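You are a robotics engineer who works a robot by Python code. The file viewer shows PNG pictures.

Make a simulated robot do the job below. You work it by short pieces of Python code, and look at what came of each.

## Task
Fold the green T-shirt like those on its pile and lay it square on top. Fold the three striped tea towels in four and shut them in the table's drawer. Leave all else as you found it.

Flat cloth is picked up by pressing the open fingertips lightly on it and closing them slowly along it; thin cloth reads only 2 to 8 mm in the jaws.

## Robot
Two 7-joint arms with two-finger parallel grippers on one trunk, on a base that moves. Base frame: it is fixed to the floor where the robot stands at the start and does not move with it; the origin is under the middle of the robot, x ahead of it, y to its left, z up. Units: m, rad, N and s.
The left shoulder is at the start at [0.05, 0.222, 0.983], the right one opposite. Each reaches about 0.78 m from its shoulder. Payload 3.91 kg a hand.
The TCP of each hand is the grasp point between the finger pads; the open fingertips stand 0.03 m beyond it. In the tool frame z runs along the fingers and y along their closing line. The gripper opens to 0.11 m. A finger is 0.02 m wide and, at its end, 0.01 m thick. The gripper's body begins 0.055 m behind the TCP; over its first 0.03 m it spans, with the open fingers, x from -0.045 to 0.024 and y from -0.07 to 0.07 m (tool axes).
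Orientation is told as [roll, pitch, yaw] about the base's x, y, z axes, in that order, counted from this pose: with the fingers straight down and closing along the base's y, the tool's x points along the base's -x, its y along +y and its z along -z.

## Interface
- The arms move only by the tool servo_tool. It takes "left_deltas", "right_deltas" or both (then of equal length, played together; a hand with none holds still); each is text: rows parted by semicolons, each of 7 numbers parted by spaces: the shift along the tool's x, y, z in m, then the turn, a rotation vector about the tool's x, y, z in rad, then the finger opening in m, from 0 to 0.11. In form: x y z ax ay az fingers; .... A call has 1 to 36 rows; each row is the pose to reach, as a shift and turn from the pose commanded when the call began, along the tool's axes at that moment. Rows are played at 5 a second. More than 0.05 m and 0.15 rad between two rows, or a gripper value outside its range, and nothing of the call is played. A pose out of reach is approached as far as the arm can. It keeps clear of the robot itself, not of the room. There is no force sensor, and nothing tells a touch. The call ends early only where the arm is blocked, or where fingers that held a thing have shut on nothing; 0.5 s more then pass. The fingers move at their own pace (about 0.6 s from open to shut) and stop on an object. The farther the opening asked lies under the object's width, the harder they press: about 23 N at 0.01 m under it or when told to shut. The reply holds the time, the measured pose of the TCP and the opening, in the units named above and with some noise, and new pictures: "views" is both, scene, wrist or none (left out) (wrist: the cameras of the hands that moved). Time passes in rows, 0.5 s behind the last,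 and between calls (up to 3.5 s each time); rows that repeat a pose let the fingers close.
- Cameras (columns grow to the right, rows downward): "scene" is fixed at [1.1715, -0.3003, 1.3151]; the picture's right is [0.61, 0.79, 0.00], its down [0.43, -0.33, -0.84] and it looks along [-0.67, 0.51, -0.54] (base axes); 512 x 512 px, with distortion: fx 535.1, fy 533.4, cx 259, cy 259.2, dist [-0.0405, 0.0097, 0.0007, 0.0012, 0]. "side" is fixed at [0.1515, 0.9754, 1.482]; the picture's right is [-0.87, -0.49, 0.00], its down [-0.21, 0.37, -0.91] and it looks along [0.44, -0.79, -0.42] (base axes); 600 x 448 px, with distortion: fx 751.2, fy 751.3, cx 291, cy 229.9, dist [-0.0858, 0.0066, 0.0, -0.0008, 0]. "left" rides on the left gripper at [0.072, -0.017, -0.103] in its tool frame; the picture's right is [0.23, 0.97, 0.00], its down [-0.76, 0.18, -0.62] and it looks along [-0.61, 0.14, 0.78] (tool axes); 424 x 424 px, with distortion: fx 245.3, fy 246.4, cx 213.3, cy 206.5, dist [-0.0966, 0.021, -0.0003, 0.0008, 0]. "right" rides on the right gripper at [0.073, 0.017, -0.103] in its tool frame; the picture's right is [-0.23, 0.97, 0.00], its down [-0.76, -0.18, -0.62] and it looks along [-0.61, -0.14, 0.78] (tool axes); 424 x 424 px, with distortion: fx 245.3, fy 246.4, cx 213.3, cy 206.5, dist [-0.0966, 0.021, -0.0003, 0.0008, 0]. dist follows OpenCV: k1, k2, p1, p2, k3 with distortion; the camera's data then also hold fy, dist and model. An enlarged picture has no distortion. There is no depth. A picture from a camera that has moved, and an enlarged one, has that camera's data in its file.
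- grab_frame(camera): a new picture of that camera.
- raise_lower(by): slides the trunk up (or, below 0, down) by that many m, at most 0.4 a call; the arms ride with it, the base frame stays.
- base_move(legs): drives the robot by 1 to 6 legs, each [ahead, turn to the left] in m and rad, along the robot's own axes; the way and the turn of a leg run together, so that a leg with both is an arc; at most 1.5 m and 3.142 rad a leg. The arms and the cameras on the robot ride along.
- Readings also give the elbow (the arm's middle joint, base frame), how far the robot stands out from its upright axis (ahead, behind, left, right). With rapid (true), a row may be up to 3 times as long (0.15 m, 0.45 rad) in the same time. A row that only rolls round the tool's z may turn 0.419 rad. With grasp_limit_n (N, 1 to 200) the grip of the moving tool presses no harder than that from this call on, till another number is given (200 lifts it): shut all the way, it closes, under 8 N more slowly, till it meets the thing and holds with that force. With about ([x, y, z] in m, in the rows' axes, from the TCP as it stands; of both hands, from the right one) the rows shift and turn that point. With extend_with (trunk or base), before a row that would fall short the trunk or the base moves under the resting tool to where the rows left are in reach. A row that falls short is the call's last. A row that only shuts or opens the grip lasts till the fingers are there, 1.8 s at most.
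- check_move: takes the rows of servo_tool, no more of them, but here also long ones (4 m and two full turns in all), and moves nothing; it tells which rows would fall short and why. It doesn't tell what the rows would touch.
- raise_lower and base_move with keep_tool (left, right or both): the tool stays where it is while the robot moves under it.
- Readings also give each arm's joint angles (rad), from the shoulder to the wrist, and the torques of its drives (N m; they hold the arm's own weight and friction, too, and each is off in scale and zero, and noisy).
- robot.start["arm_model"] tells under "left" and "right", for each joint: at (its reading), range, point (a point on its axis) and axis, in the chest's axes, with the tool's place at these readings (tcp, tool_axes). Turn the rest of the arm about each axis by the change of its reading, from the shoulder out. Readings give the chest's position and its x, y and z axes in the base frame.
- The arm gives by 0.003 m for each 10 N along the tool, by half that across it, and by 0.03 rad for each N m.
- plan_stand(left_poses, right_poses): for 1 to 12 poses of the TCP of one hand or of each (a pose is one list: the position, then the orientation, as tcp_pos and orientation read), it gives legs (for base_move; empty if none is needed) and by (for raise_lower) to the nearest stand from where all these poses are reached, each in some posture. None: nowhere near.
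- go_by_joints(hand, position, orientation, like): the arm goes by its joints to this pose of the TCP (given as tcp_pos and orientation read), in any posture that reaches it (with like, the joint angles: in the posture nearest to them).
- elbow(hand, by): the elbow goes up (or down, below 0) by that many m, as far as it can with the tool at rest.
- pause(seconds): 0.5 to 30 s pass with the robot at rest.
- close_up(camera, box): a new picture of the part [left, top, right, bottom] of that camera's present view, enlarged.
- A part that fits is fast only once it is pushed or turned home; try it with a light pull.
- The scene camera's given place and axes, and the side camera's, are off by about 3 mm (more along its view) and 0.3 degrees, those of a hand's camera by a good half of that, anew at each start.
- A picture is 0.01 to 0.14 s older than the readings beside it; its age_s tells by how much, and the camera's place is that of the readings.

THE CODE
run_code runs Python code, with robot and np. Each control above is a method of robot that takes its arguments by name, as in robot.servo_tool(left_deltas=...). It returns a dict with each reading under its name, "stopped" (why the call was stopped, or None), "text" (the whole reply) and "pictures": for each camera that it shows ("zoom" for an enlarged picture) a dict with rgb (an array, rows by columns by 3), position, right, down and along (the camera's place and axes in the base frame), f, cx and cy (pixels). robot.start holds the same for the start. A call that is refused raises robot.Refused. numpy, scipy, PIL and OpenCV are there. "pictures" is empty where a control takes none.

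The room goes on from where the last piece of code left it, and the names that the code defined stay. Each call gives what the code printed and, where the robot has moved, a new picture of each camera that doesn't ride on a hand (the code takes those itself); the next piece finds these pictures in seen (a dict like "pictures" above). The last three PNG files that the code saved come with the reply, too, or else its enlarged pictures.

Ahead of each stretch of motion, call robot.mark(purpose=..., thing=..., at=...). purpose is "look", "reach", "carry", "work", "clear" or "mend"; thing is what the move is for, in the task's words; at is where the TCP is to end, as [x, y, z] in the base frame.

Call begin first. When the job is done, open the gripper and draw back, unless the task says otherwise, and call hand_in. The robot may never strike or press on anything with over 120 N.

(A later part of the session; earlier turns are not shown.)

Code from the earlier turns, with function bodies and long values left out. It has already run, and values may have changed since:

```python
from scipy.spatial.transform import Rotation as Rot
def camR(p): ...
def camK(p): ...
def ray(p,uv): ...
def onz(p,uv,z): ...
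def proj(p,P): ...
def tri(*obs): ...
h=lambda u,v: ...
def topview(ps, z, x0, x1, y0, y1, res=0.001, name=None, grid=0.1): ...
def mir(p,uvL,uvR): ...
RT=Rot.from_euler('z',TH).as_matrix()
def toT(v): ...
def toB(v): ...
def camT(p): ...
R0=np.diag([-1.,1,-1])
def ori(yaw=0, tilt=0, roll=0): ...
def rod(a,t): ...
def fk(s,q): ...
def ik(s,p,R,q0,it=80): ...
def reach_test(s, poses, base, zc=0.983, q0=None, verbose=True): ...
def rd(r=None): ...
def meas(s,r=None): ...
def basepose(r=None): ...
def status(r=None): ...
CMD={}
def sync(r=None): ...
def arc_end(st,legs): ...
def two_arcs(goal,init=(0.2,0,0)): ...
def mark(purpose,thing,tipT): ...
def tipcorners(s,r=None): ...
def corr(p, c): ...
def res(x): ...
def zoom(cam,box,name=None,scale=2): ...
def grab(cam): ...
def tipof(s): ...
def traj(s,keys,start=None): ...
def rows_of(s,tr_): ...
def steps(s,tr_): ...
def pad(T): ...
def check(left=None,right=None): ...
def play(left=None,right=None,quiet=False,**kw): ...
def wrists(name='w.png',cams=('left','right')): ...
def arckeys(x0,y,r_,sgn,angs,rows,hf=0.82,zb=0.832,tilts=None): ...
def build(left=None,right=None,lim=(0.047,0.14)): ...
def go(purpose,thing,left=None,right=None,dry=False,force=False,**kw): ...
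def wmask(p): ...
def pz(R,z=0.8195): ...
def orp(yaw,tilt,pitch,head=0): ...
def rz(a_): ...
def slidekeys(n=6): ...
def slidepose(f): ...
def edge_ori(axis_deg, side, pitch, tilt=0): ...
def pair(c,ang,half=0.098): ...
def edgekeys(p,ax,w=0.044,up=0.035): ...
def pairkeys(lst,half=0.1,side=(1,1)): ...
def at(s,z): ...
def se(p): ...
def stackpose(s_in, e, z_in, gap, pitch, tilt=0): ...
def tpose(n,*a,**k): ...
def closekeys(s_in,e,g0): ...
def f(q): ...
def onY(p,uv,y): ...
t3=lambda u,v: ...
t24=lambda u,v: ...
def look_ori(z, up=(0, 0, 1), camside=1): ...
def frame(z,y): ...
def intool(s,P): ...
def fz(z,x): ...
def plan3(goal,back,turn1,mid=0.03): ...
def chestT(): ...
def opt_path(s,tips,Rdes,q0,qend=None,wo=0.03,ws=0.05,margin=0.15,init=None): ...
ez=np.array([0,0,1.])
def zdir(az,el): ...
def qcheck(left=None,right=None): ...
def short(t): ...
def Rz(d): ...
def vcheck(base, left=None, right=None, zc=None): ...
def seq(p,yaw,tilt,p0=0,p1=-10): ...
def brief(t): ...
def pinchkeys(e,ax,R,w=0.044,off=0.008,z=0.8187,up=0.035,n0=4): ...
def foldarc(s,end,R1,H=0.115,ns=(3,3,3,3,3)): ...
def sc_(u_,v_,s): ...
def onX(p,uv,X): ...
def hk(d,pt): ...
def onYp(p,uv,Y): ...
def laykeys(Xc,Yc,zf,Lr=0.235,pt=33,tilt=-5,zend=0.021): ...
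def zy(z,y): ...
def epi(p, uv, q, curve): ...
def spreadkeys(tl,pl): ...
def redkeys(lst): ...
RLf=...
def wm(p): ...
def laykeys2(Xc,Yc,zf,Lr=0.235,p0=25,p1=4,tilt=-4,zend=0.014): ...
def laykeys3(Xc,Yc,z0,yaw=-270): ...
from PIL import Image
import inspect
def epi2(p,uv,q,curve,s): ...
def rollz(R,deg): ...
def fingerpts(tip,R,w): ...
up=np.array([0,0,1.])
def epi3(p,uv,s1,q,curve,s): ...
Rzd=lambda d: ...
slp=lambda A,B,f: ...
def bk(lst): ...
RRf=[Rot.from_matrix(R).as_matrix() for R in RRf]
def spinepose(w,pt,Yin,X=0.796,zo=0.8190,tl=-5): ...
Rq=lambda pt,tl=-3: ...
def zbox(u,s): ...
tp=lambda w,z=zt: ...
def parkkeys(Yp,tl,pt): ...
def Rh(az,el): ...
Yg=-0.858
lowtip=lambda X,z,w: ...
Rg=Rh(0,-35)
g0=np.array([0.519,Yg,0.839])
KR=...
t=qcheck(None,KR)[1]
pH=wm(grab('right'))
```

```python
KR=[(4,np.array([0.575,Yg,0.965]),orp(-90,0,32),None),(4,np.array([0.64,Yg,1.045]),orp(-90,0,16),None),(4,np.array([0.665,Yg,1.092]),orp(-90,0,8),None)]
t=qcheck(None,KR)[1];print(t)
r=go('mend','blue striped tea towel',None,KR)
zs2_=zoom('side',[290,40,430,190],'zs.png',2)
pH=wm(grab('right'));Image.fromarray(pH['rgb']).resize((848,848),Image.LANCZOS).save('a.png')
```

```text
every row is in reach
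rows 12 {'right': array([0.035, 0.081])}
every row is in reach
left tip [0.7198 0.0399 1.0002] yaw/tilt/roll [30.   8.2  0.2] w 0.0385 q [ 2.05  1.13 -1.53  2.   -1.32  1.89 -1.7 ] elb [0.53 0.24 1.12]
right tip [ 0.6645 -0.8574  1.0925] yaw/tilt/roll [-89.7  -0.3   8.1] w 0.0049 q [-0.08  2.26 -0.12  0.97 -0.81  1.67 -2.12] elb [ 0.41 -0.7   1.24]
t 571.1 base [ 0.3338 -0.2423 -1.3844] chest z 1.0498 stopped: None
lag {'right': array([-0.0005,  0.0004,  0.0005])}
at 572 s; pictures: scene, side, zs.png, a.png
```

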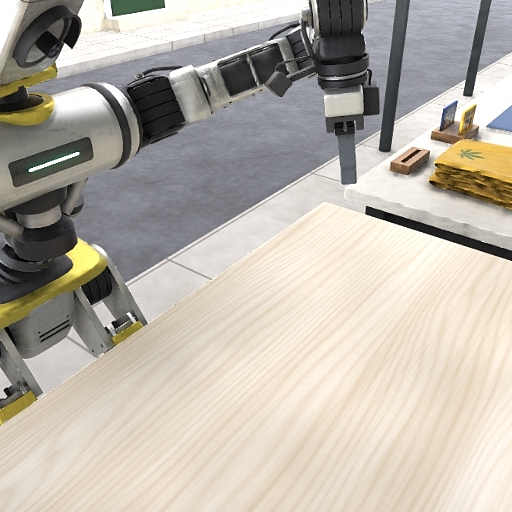

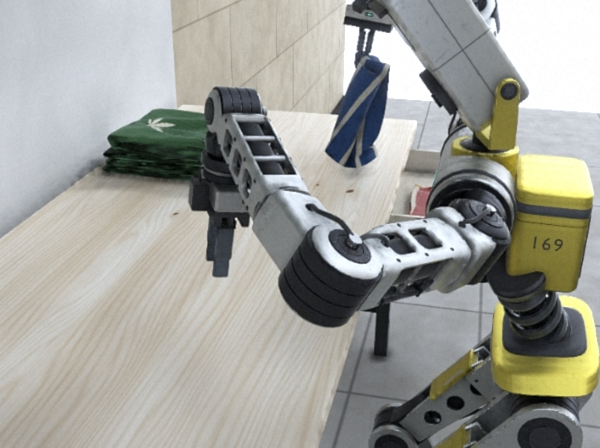

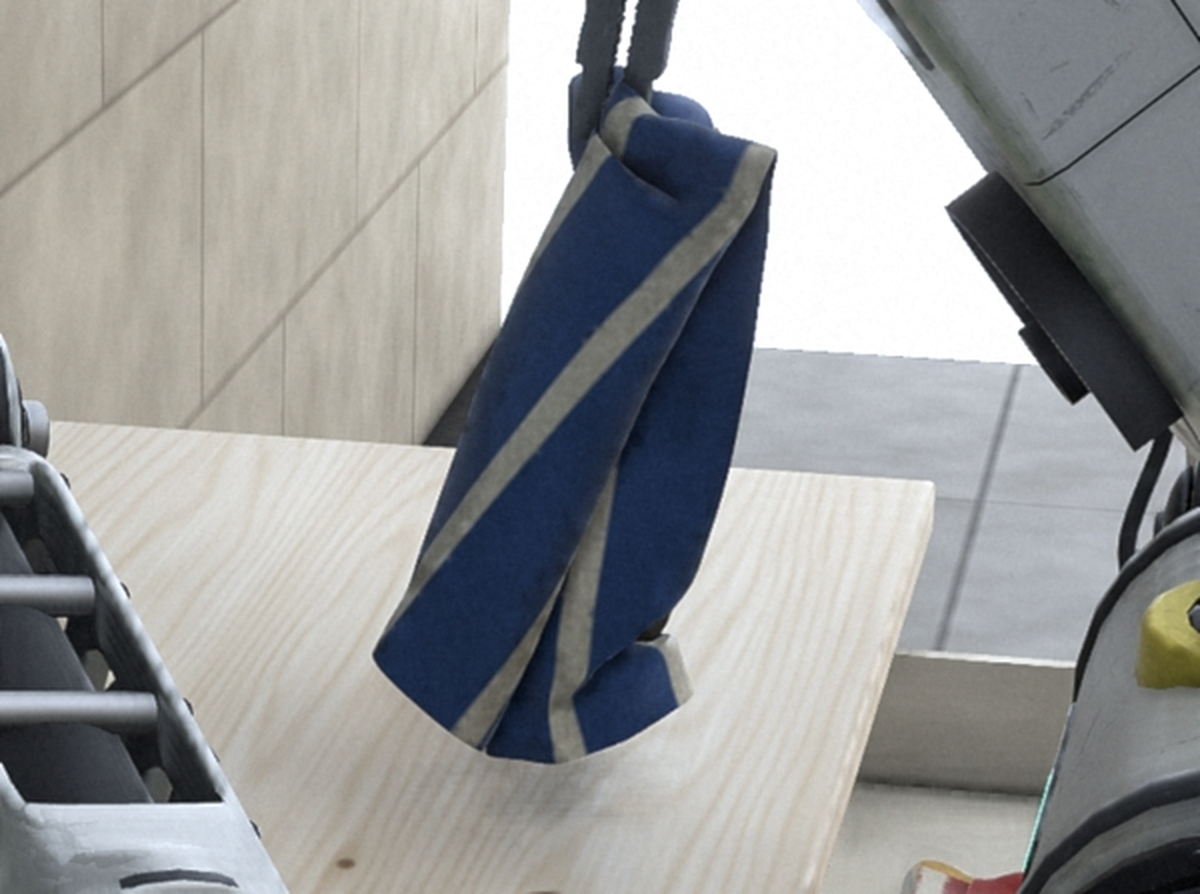

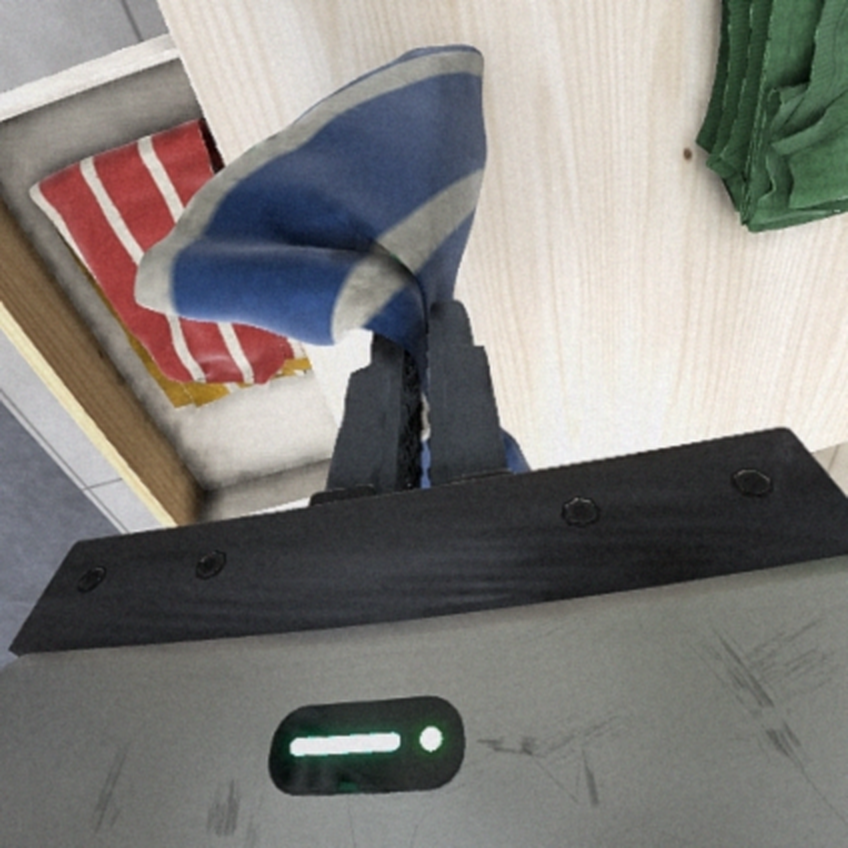

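```python
zs2_=zoom('side',[310,45,410,175],'zs.png',2)
zC=zoom('right',[50,10,270,230],'zb.png',2)
```

```text
at 574 s; pictures: zs.png, zb.png
```

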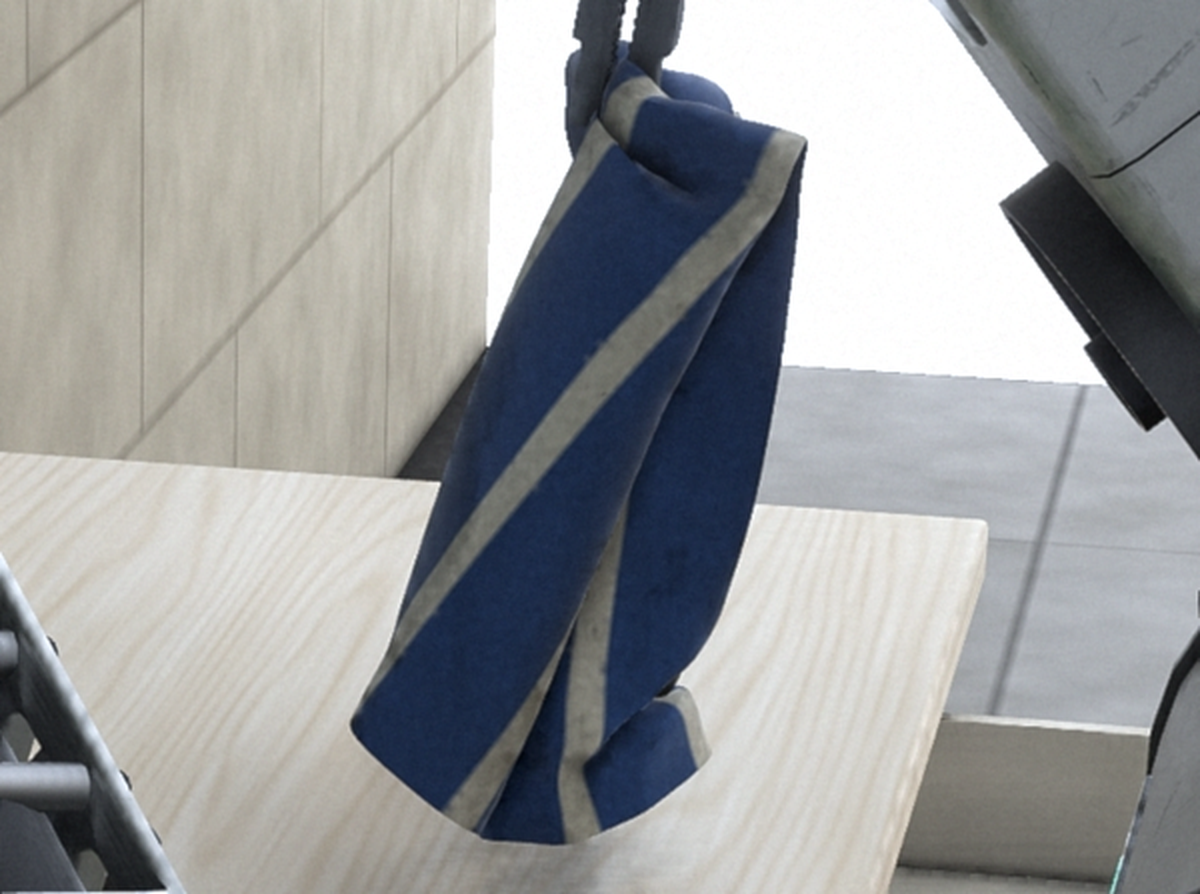

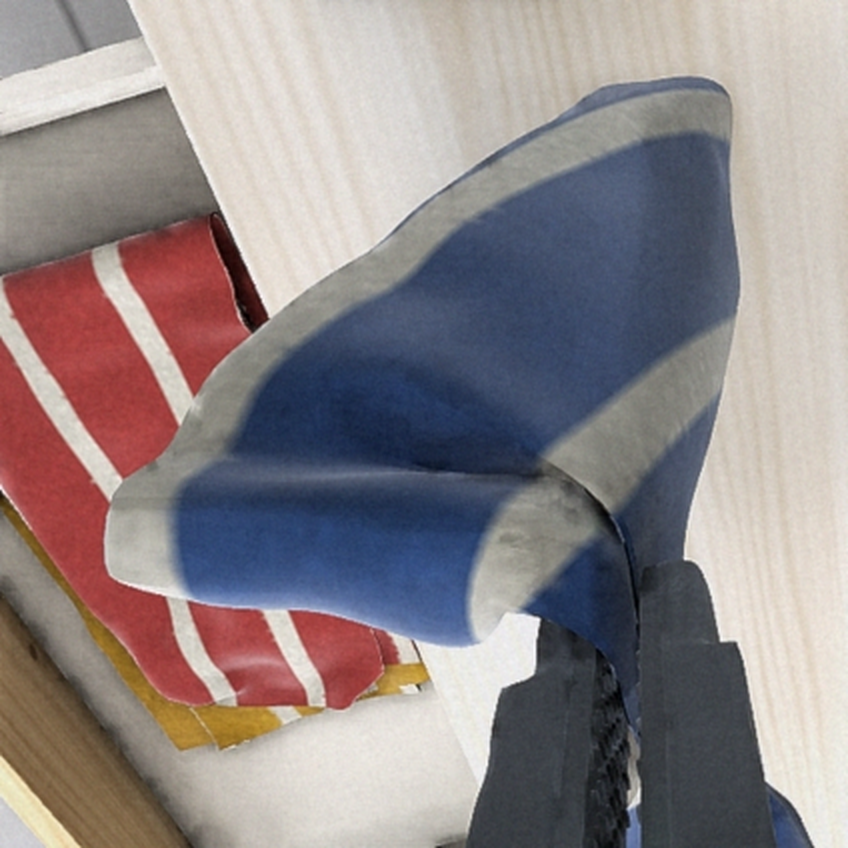

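```python
mark('mend','blue striped tea towel',np.array([0.665,Yg,1.218]))
r=robot.raise_lower(by=0.096);rd(r);sync();CMD['right'][2]=0.0;status()
RLa=fz(zdir(-65,-24),up)
KR=[(7,np.array([0.70,-0.68,1.19]),ori(-140,-2,4),None),(7,np.array([0.75,-0.45,1.18]),ori(-195,-6),None),(8,np.array([0.78,-0.28,1.165]),orp(-240,-4,10),None)]
KL=[(6,None,None,None),(16,np.array([0.69,-0.02,1.0]),RLa,0.035)]
n,t=qcheck(KL,KR);print(n,t)
if 'every' in t:
    mark('mend','blue striped tea towel',np.array([0.78,-0.28,1.195]));r=play(**build(KL,KR))
```

```text
left tip [0.7199 0.0397 1.095 ] yaw/tilt/roll [30.   8.1  0.2] w 0.0385 q [ 2.03  1.13 -1.52  2.   -1.33  1.89 -1.69] elb [0.53 0.24 1.21]
right tip [ 0.6643 -0.8578  1.1871] yaw/tilt/roll [-89.7  -0.2   8.2] w 0.0049 q [-0.07  2.26 -0.13  0.98 -0.8   1.66 -2.12] elb [ 0.4  -0.7   1.33]
t 575.7 base [ 0.3338 -0.2423 -1.3844] chest z 1.1463 stopped: None
24 right hand would fall short: row 19, 20, 21, 22, 23, 24 (row 19: joint 2 at its end (1 is at the shoulder); short by 0.028 m and 0.105 rad; another posture of the arm reaches the last pose; with extend_with the robot looks for a place from which the rows are in reach)
at 576 s; pictures: scene, side
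```

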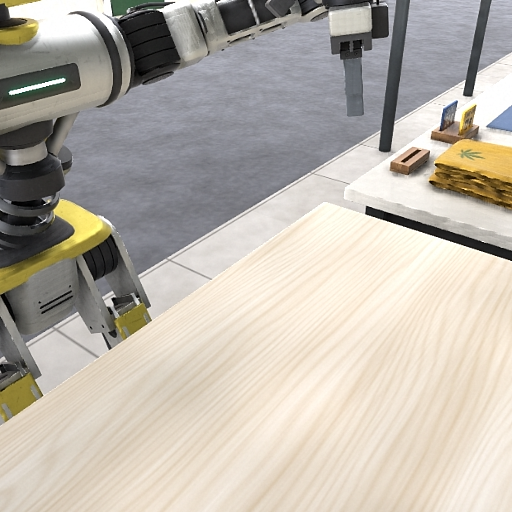

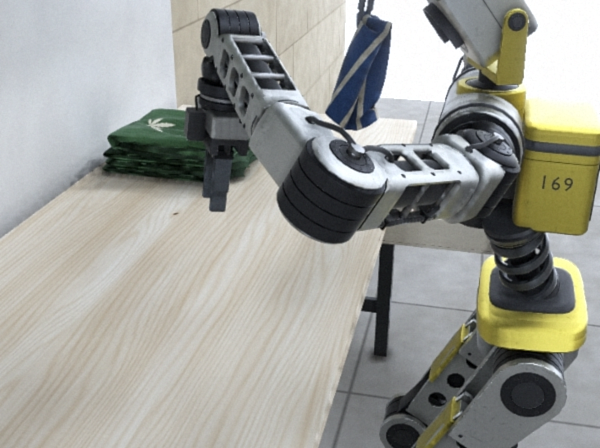

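```python
def lean(R,az,ang): 
    ax=np.cross([0,0,-1.],zdir(az,0));return Rot.from_rotvec(ax/np.linalg.norm(ax)*np.radians(ang)).as_matrix()@R
opts={
'a':[(7,np.array([0.70,-0.70,1.15]),lean(ori(-135),10,28),None),(7,np.array([0.75,-0.47,1.15]),lean(ori(-190),30,28),None),(8,np.array([0.78,-0.28,1.15]),lean(ori(-240),40,22),None)],
'b':[(7,np.array([0.66,-0.70,1.12]),lean(ori(-135),10,20),None),(7,np.array([0.70,-0.47,1.12]),lean(ori(-190),40,30),None),(8,np.array([0.78,-0.28,1.15]),lean(ori(-240),40,25),None)],
'c':[(7,np.array([0.76,-0.72,1.16]),lean(ori(-135),0,35),None),(7,np.array([0.80,-0.50,1.16]),lean(ori(-190),20,35),None),(8,np.array([0.78,-0.28,1.16]),lean(ori(-240),40,30),None)]}
for k,KR in opts.items(): print(k,np.round(KR[0][2][:,2],2),short(qcheck(None,KR)[1]))
```

```text
a [ 0.46  0.08 -0.88] right hand would fall short: row 22..24 (row 22: joint 2 at its end; short by 0.011 m and 0.052 rad; another posture of the arm reaches the last pose)
b [ 0.34  0.06 -0.94] right hand would fall short: row 22..23 (row 22: joint 2 at its end; short by 0.012 m and 0.052 rad; another posture of the arm reaches the last pose)
c [ 0.57  0.   -0.82] right hand would fall short: row 23..24 (row 23: joint 2 at its end; short by 0.003 m and 0.017 rad; another posture of the arm reaches the last pose)
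at 576 s; pictures: scene, side
```

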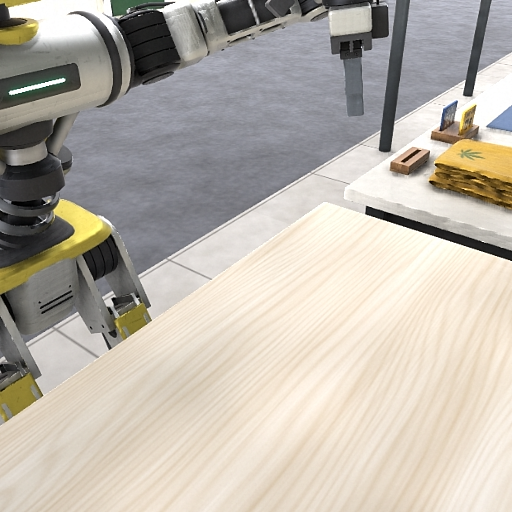

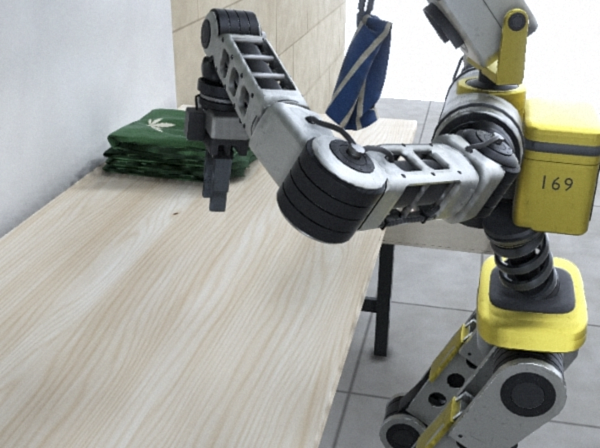

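```python
mark('mend','blue striped tea towel',tipof('right')+ez*0.03)
r=robot.elbow(hand='right',by=-0.10);rd(r);status()
KR=[(7,np.array([0.70,-0.69,1.17]),lean(ori(-138),10,14),None),(7,np.array([0.75,-0.46,1.17]),lean(ori(-192),30,16),None),(8,np.array([0.78,-0.28,1.16]),lean(ori(-240),40,14),None)]
n,t=qcheck(KL,KR);print(n,t)
if 'every' in t:
    mark('mend','blue striped tea towel',np.array([0.78,-0.28,1.19]));r=play(**build(KL,KR))
```

```text
left tip [0.72   0.0395 1.0958] yaw/tilt/roll [30.   8.2  0.2] w 0.0385 q [ 2.03  1.13 -1.52  2.   -1.33  1.9  -1.69] elb [0.53 0.24 1.21]
right tip [ 0.6639 -0.858   1.1876] yaw/tilt/roll [-89.8  -0.3   8.2] w 0.0049 q [-0.28  1.93  0.74  0.98 -1.44  1.99 -1.96] elb [ 0.42 -0.74  1.25]
t 577.9 base [ 0.3338 -0.2423 -1.3844] chest z 1.1457 stopped: None
24 right hand would fall short: row 21, 22, 23, 24 (row 21: joint 2 at its end (1 is at the shoulder); short by 0.028 m and 0.105 rad; another posture of the arm reaches the last pose; with extend_with the robot looks for a place from which the rows are in reach)
at 578 s; pictures: scene, side
```

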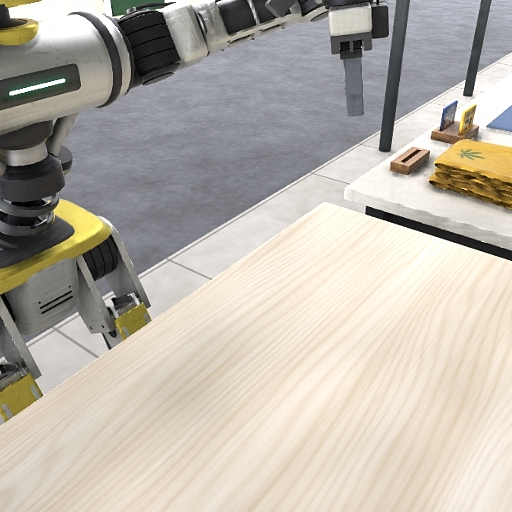

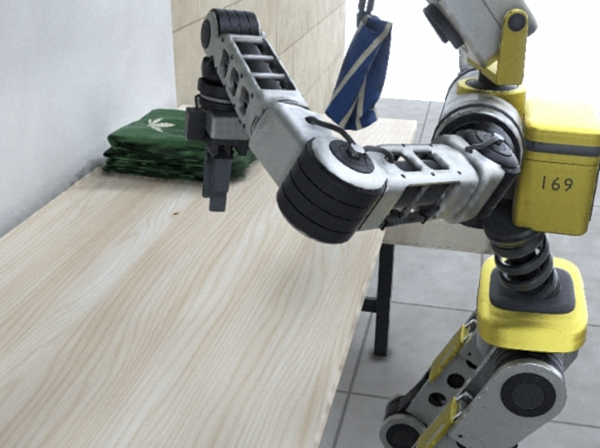

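```python
for nm,w1,R1w in [('a',(0.58,-0.72,1.12),lean(ori(-120),0,15)),('b',(0.54,-0.74,1.10),lean(ori(-115),0,20)),('c',(0.56,-0.68,1.10),lean(ori(-120),20,30)),('d',(0.60,-0.70,1.10),lean(ori(-120),20,35))]:
    KR=[(7,np.array(w1),R1w,None),(7,np.array([0.70,-0.47,1.13]),lean(ori(-185),30,20),None),(8,np.array([0.78,-0.28,1.16]),lean(ori(-240),40,14),None)]
    print(nm,short(qcheck(None,KR)[1]))
q0=np.array(rd()['right_joint angles']);o,Rb=chestT()
Rt=lean(ori(-240),40,14);pt_=np.array([0.78,-0.28,1.16])-0.03*Rt[:,2]
q1,e,_=ik('right',Rb.T@(pt_-o),Rb.T@Rt,[1.9,0.4,-1.4,1.5,-1.4,1.7,2.2]);print(np.round(q1,2),e)
for f in np.linspace(0,1,9):
    p,R,pts,_=fk('right',q0+(q1-q0)*f);print(np.round(Rb@p+o+0.03*(Rb@R)[:,2],2),np.round((Rb@R)[:,2],2),np.round(Rb@pts[3]+o,2))
```

```text
a right hand would fall short: row 22..25 (row 22: joint 2 at its end; short by 0.021 m and 0.087 rad; another posture of the arm reaches the last pose)
b right hand would fall short: row 23..26 (row 23: joint 2 at its end; short by 0.021 m and 0.087 rad; another posture of the arm reaches the last pose)
c right hand would fall short: row 22..25 (row 22: joint 2 at its end; short by 0.021 m and 0.087 rad; another posture of the arm reaches the last pose)
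d right hand would fall short: row 22..25 (row 22: joint 2 at its end; short by 0.021 m and 0.087 rad; another posture of the arm reaches the last pose)
[ 1.97  0.36 -1.33  1.52 -1.32  1.74  2.26] 6.253106809902805e-05
[ 0.67 -0.86  1.19] [ 0.14  0.   -0.99] [ 0.42 -0.74  1.25]
[ 0.64 -0.87  1.13] [ 0.2   0.15 -0.97] [ 0.39 -0.76  1.2 ]
[ 0.66 -0.85  1.06] [ 0.24  0.32 -0.92] [ 0.39 -0.76  1.15]
[ 0.71 -0.78  1.02] [ 0.23  0.47 -0.85] [ 0.43 -0.76  1.1 ]
[ 0.78 -0.68  1.01] [ 0.18  0.58 -0.79] [ 0.48 -0.74  1.08]
[ 0.82 -0.57  1.05] [ 0.1   0.61 -0.79] [ 0.54 -0.71  1.08]
[ 0.83 -0.45  1.1 ] [ 0.05  0.55 -0.84] [ 0.6  -0.66  1.12]
[ 0.81 -0.35  1.14] [ 0.07  0.39 -0.92] [ 0.63 -0.61  1.19]
[ 0.78 -0.28  1.16] [ 0.19  0.16 -0.97] [ 0.64 -0.56  1.26]
at 578 s; pictures: scene, side
```

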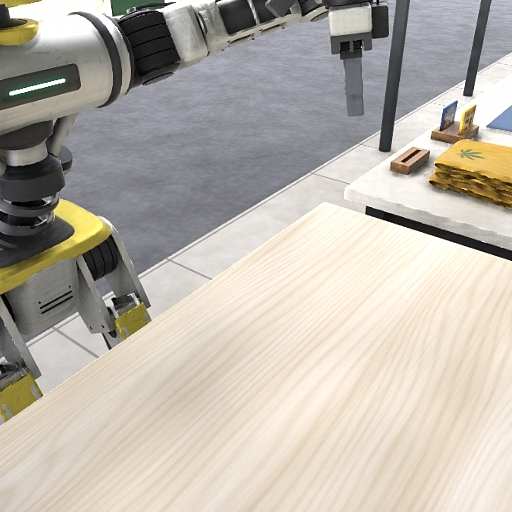

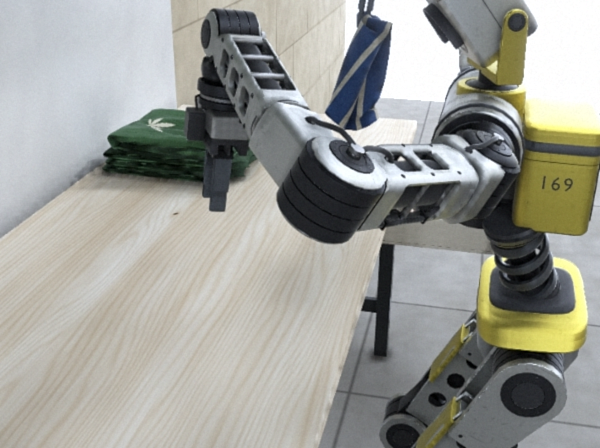

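```python
for tipx,Rt,qi in [((0.64,-0.56,1.17),lean(ori(-170),20,20),[1.7,1.1,-1.4,2.0,-1.3,1.7,0.6]),((0.66,-0.50,1.17),lean(ori(-185),30,20),[1.7,0.9,-1.3,2.0,-1.3,1.7,1.0])]:
    pt_=np.array(tipx)-0.03*Rt[:,2]
    q1,e,_=ik('right',Rb.T@(pt_-o),Rb.T@Rt,qi);print(np.round(q1,2),e)
    for f in np.linspace(0,1,7):
        p,R,pts,_=fk('right',q0+(q1-q0)*f);print('  ',np.round(Rb@p+o+0.03*(Rb@R)[:,2],2),np.round((Rb@R)[:,2],2),np.round(Rb@pts[3]+o,2))
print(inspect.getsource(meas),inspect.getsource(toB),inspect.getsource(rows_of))
print(rd()['right_orientation'],rd()['right_tcp_pos'])
```

```text
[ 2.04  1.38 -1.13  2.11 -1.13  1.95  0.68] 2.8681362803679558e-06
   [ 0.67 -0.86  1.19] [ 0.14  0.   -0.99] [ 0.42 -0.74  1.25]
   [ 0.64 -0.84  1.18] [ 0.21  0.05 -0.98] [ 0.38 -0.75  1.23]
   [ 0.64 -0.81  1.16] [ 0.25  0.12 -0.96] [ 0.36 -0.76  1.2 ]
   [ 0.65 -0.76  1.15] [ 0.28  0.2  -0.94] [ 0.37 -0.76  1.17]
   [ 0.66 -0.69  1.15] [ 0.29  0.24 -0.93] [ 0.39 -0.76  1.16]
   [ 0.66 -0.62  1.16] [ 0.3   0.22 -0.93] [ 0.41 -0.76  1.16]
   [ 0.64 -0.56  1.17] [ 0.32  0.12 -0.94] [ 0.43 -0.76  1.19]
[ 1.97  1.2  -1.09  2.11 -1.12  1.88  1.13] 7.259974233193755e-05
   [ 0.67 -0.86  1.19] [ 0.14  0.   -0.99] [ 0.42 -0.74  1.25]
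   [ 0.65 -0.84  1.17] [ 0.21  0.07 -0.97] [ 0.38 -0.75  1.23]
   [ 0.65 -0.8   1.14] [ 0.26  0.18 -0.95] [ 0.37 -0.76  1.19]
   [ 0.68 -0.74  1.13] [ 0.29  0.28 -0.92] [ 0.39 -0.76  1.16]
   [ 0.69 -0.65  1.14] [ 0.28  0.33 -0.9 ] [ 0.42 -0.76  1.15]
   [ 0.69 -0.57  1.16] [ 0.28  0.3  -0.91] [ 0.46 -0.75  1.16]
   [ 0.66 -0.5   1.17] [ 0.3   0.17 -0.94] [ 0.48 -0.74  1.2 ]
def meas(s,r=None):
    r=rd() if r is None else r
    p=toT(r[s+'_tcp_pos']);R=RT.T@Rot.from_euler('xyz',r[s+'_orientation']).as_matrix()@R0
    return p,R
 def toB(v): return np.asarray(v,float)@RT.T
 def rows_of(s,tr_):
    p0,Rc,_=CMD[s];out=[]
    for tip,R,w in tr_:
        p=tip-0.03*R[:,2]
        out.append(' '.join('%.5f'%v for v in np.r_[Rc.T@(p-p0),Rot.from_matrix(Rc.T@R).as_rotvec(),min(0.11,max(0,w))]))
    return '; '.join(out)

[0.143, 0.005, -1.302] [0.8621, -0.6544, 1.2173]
at 578 s; pictures: none, as the robot has not moved
```

```python
Rt=lean(ori(-170),20,20);tipx=np.array([0.64,-0.56,1.17]);pt_=tipx-0.03*Rt[:,2]
eul=Rot.from_matrix(RT@Rt@R0.T).as_euler('xyz')
mark('mend','blue striped tea towel',pt_)
r=robot.go_by_joints(hand='right',position=[float(v) for v in toB(pt_)],orientation=[float(v) for v in eul],like=[2.04,1.38,-1.13,2.11,-1.13,1.95,0.68]);rd(r);sync();CMD['right'][2]=0.0;status()
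KR=[(6,np.array([0.73,-0.41,1.168]),lean(ori(-205),30,17),None),(8,np.array([0.78,-0.28,1.16]),lean(ori(-240),40,14),None)]
KL=[(14,np.array([0.69,-0.02,1.0]),RLa,0.035)]
n,t=qcheck(KL,KR);print(n,t)
if 'every' in t:
    mark('mend','blue striped tea towel',np.array([0.78,-0.28,1.19]));r=play(**build(KL,KR))
```

```text
Traceback (most recent call last):
  File "code230", line 4, in <module>
    r=robot.go_by_joints(hand='right',position=[float(v) for v in toB(pt_)],orientation=[float(v) for v in eul],like=[2.04,1.38,-1.13,2.11,-1.13,1.95,0.68]);rd(r);sync();CMD['right'][2]=0.0;status()
Refused: it found no way there; nothing moved
at 578 s; pictures: scene, side
```

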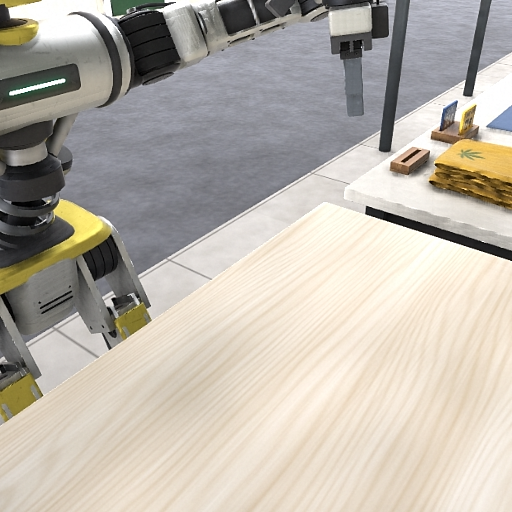

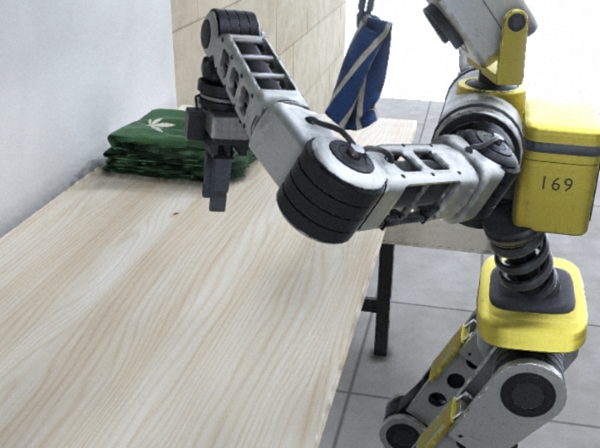

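```python
done=False
for tipx,Rt,qi in [((0.68,-0.58,1.16),lean(ori(-150),15,35),[1.6,1.2,-1.3,2.0,-1.3,1.5,0.3]),((0.70,-0.66,1.14),lean(ori(-120),0,35),[1.3,1.4,-1.1,1.8,-1.3,1.5,-0.5]),((0.72,-0.52,1.14),lean(ori(-170),25,35),[1.6,1.0,-1.3,1.9,-1.3,1.5,0.7])]:
    tipx=np.array(tipx);pt_=tipx-0.03*Rt[:,2]
    q1,e,_=ik('right',Rb.T@(pt_-o),Rb.T@Rt,qi)
    path=np.array([Rb@fk('right',q0+(q1-q0)*f)[0]+o for f in np.linspace(0,1,9)])
    print(np.round(q1,2),e,'max X',path[:,0].max().round(3),'min z',path[:,2].min().round(3))
    if path[:,0].max()>0.78: continue
    eul=Rot.from_matrix(RT@Rt@R0.T).as_euler('xyz')
    mark('mend','blue striped tea towel',pt_)
    try:
        r=robot.go_by_joints(hand='right',position=[float(v) for v in toB(pt_)],orientation=[float(v) for v in eul],like=[float(v) for v in q1]);rd(r);sync();CMD['right'][2]=0.0;status();done=True;break
    except robot.Refused as ex: print('refused',ex)
```

```text
[ 1.88  1.56 -1.06  2.2  -1.31  1.66  0.17] 0.00017759178068360189 max X 0.671 min z 1.184
refused it found no way there; nothing moved
[ 1.55  1.67 -0.87  2.1  -1.47  1.59 -0.61] 0.0001314939215948522 max X 0.683 min z 1.164
left tip [0.7199 0.0396 1.0957] yaw/tilt/roll [30.   8.2  0.2] w 0.0385 q [ 2.03  1.13 -1.52  2.   -1.33  1.9  -1.69] elb [0.53 0.24 1.21]
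right tip [ 0.7003 -0.6597  1.1392] yaw/tilt/roll [-115.5  -16.7   31. ] w 0.0049 q [ 1.52  1.66 -0.86  2.1  -1.48  1.59 -0.61] elb [ 0.36 -0.76  1.16]
t 581.9 base [ 0.3338 -0.2423 -1.3844] chest z 1.1461 stopped: None
at 582 s; pictures: scene, side
```

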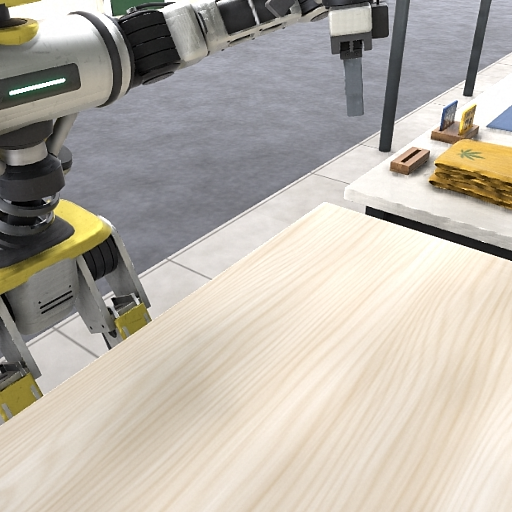

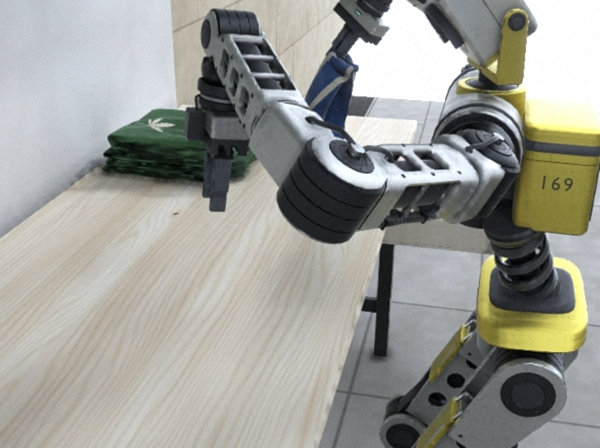

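```python
import inspect
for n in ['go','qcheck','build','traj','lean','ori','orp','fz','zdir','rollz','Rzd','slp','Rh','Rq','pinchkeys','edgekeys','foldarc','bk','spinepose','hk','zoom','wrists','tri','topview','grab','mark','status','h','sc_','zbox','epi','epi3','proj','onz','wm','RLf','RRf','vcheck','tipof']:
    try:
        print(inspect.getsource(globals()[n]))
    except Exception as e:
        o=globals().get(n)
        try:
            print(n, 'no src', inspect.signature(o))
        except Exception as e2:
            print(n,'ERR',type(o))
status()
```

```text
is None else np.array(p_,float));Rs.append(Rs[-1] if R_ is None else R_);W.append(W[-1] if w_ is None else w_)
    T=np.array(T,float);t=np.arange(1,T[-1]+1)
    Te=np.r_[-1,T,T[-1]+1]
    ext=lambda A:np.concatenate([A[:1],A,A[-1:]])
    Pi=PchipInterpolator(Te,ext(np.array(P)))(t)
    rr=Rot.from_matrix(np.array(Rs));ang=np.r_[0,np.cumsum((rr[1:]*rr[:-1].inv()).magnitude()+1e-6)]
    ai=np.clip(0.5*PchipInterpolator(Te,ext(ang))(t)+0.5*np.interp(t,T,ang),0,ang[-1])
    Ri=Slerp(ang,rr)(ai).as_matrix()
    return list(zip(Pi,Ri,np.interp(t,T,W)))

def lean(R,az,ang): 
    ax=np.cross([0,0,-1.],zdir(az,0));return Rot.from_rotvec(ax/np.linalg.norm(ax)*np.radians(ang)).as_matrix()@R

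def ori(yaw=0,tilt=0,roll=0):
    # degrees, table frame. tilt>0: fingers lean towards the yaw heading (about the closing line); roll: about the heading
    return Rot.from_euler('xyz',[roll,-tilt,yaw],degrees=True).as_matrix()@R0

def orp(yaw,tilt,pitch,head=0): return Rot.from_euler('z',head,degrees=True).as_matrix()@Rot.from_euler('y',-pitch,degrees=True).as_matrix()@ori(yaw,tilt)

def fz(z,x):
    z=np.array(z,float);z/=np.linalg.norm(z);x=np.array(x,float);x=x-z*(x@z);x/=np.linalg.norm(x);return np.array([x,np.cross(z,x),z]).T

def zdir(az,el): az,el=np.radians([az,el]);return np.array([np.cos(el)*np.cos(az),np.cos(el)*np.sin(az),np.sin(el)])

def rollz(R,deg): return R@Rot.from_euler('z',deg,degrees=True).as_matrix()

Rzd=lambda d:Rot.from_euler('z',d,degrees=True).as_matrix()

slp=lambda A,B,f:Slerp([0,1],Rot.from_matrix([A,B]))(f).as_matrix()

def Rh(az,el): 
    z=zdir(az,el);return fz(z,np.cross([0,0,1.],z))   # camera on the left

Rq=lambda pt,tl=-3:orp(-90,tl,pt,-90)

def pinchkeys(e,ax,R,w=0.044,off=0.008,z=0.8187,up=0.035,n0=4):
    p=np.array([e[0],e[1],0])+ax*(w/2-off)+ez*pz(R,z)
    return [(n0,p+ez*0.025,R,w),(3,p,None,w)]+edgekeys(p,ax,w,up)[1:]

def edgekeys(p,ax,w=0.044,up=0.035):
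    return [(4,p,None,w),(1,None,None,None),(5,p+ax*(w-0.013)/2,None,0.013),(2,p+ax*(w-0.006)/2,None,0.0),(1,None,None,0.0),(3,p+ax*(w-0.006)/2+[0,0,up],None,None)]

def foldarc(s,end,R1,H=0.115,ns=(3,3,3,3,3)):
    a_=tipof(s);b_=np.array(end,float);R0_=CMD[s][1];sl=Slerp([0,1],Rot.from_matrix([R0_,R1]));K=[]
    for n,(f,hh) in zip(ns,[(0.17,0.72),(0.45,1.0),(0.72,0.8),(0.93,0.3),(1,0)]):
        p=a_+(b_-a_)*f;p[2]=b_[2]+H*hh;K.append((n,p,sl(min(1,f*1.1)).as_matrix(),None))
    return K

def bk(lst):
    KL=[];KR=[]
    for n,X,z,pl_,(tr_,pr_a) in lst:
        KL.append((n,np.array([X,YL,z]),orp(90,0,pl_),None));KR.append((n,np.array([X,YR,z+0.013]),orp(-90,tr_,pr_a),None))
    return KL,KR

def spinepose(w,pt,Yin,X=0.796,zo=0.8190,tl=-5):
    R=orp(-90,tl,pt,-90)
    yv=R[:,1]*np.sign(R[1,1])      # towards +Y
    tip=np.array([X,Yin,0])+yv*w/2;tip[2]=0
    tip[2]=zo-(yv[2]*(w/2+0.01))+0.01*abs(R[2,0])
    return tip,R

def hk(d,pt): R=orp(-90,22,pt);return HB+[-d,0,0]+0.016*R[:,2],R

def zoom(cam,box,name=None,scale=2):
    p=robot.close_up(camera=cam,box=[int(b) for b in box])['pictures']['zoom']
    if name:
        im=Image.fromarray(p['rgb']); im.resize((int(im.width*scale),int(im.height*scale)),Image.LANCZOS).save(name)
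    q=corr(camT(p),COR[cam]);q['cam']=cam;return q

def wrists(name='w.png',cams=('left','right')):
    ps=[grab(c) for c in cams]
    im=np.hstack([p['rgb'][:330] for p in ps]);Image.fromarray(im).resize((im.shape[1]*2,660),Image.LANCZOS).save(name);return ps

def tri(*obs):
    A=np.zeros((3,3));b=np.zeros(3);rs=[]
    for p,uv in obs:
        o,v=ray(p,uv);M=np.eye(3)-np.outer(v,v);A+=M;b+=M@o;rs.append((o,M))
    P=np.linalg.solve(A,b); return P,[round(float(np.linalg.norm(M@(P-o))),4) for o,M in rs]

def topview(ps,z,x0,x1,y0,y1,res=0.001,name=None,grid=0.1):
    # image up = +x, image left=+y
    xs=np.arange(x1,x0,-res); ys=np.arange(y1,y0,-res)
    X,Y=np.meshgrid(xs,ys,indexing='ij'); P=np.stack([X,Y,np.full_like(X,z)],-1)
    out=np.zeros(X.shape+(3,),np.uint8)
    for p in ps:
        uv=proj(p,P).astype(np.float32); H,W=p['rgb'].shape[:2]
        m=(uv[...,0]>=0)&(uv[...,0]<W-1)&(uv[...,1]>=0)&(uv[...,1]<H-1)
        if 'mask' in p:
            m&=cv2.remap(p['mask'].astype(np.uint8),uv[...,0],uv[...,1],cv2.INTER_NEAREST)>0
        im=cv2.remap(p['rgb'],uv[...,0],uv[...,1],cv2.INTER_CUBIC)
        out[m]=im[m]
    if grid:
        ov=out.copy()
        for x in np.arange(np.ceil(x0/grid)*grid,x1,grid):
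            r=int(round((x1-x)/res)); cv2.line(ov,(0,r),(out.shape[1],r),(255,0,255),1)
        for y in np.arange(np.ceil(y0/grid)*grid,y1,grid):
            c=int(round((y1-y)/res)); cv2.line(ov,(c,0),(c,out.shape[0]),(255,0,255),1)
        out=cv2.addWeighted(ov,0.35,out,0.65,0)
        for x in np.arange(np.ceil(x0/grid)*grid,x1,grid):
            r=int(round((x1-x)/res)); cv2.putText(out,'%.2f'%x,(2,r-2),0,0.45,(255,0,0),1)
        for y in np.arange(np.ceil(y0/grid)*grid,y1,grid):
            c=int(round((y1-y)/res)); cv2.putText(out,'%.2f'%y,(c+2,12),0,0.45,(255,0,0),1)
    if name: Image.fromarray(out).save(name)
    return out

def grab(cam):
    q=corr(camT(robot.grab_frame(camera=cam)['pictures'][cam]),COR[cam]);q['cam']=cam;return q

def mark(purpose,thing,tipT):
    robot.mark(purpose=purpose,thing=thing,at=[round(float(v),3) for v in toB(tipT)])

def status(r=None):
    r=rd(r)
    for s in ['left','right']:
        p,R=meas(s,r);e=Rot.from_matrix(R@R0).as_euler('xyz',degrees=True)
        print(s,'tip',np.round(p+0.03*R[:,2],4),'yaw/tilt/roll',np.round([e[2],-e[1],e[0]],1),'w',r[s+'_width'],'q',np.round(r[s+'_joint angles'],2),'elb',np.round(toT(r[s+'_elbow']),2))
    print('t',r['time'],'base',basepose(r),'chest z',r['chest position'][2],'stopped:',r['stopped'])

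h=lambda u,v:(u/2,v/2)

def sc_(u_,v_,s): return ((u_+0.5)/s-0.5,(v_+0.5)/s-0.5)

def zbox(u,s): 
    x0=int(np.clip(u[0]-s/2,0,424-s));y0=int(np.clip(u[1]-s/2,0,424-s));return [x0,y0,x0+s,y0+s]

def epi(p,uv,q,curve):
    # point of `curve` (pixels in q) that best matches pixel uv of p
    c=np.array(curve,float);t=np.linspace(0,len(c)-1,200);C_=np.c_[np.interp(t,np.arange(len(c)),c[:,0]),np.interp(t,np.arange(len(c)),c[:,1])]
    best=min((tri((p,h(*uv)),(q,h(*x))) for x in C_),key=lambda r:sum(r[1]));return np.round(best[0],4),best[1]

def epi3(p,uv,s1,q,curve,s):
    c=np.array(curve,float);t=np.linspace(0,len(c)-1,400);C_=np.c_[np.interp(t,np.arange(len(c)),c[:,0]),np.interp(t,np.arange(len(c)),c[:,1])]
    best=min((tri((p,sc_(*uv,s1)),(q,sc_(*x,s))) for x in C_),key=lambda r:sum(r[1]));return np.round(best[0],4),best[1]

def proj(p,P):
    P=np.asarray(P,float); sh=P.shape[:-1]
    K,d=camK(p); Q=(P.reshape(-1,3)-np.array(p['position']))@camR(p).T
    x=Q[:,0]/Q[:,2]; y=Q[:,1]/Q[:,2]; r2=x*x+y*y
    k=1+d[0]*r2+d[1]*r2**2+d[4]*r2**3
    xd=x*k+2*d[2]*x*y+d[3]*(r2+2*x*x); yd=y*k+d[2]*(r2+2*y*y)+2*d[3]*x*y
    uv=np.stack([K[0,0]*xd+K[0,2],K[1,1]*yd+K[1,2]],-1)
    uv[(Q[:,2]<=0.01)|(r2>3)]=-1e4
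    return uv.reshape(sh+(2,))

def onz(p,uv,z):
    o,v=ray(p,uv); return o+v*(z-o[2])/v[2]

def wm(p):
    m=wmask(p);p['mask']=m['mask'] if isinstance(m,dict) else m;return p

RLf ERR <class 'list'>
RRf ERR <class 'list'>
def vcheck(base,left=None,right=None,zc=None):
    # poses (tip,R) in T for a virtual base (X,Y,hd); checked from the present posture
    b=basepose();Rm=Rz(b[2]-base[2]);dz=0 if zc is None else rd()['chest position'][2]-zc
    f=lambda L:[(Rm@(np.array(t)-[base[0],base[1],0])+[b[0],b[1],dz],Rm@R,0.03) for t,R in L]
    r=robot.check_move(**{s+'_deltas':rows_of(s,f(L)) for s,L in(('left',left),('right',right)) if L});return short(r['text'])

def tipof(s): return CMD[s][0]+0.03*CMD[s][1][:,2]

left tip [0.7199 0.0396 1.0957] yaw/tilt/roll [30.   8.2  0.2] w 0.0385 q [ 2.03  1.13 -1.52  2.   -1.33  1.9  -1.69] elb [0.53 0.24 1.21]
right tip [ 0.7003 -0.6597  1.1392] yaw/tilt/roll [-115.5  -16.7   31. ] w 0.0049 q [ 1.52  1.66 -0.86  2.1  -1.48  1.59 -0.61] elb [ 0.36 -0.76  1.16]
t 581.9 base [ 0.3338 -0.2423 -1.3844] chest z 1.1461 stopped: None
at 582 s; pictures: none, as the robot has not moved
```

```python
print(RLf,RRf)
ws=wrists()
p1=grab('scene');p2=grab('side')
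Image.fromarray(p1['rgb']).resize((1024,1024),Image.LANCZOS).save('a.png');Image.fromarray(p2['rgb']).resize((1200,896),Image.LANCZOS).save('b.png')
```

```text
[array([[-0.3988, -0.8825,  0.2494],
       [-0.6009,  0.046 , -0.798 ],
       [ 0.6927, -0.4681, -0.5486]]), array([[-0.798 , -0.5685,  0.2003],
       [-0.5029,  0.4449, -0.741 ],
       [ 0.3322, -0.692 , -0.6409]]), array([[-0.9698, -0.2302,  0.0805],
       [-0.2217,  0.6946, -0.6844],
       [ 0.1016, -0.6816, -0.7247]])] [array([[-0.3988,  0.8825,  0.2494],
       [ 0.6009,  0.046 ,  0.798 ],
       [ 0.6927,  0.4681, -0.5486]]), array([[-0.798 ,  0.5685,  0.2003],
       [ 0.5029,  0.4449,  0.741 ],
       [ 0.3322,  0.692 , -0.6409]]), array([[-0.9698,  0.2302,  0.0805],
       [ 0.2217,  0.6946,  0.6844],
       [ 0.1016,  0.6816, -0.7247]])]
at 583 s; pictures: w.png, a.png, b.png
```

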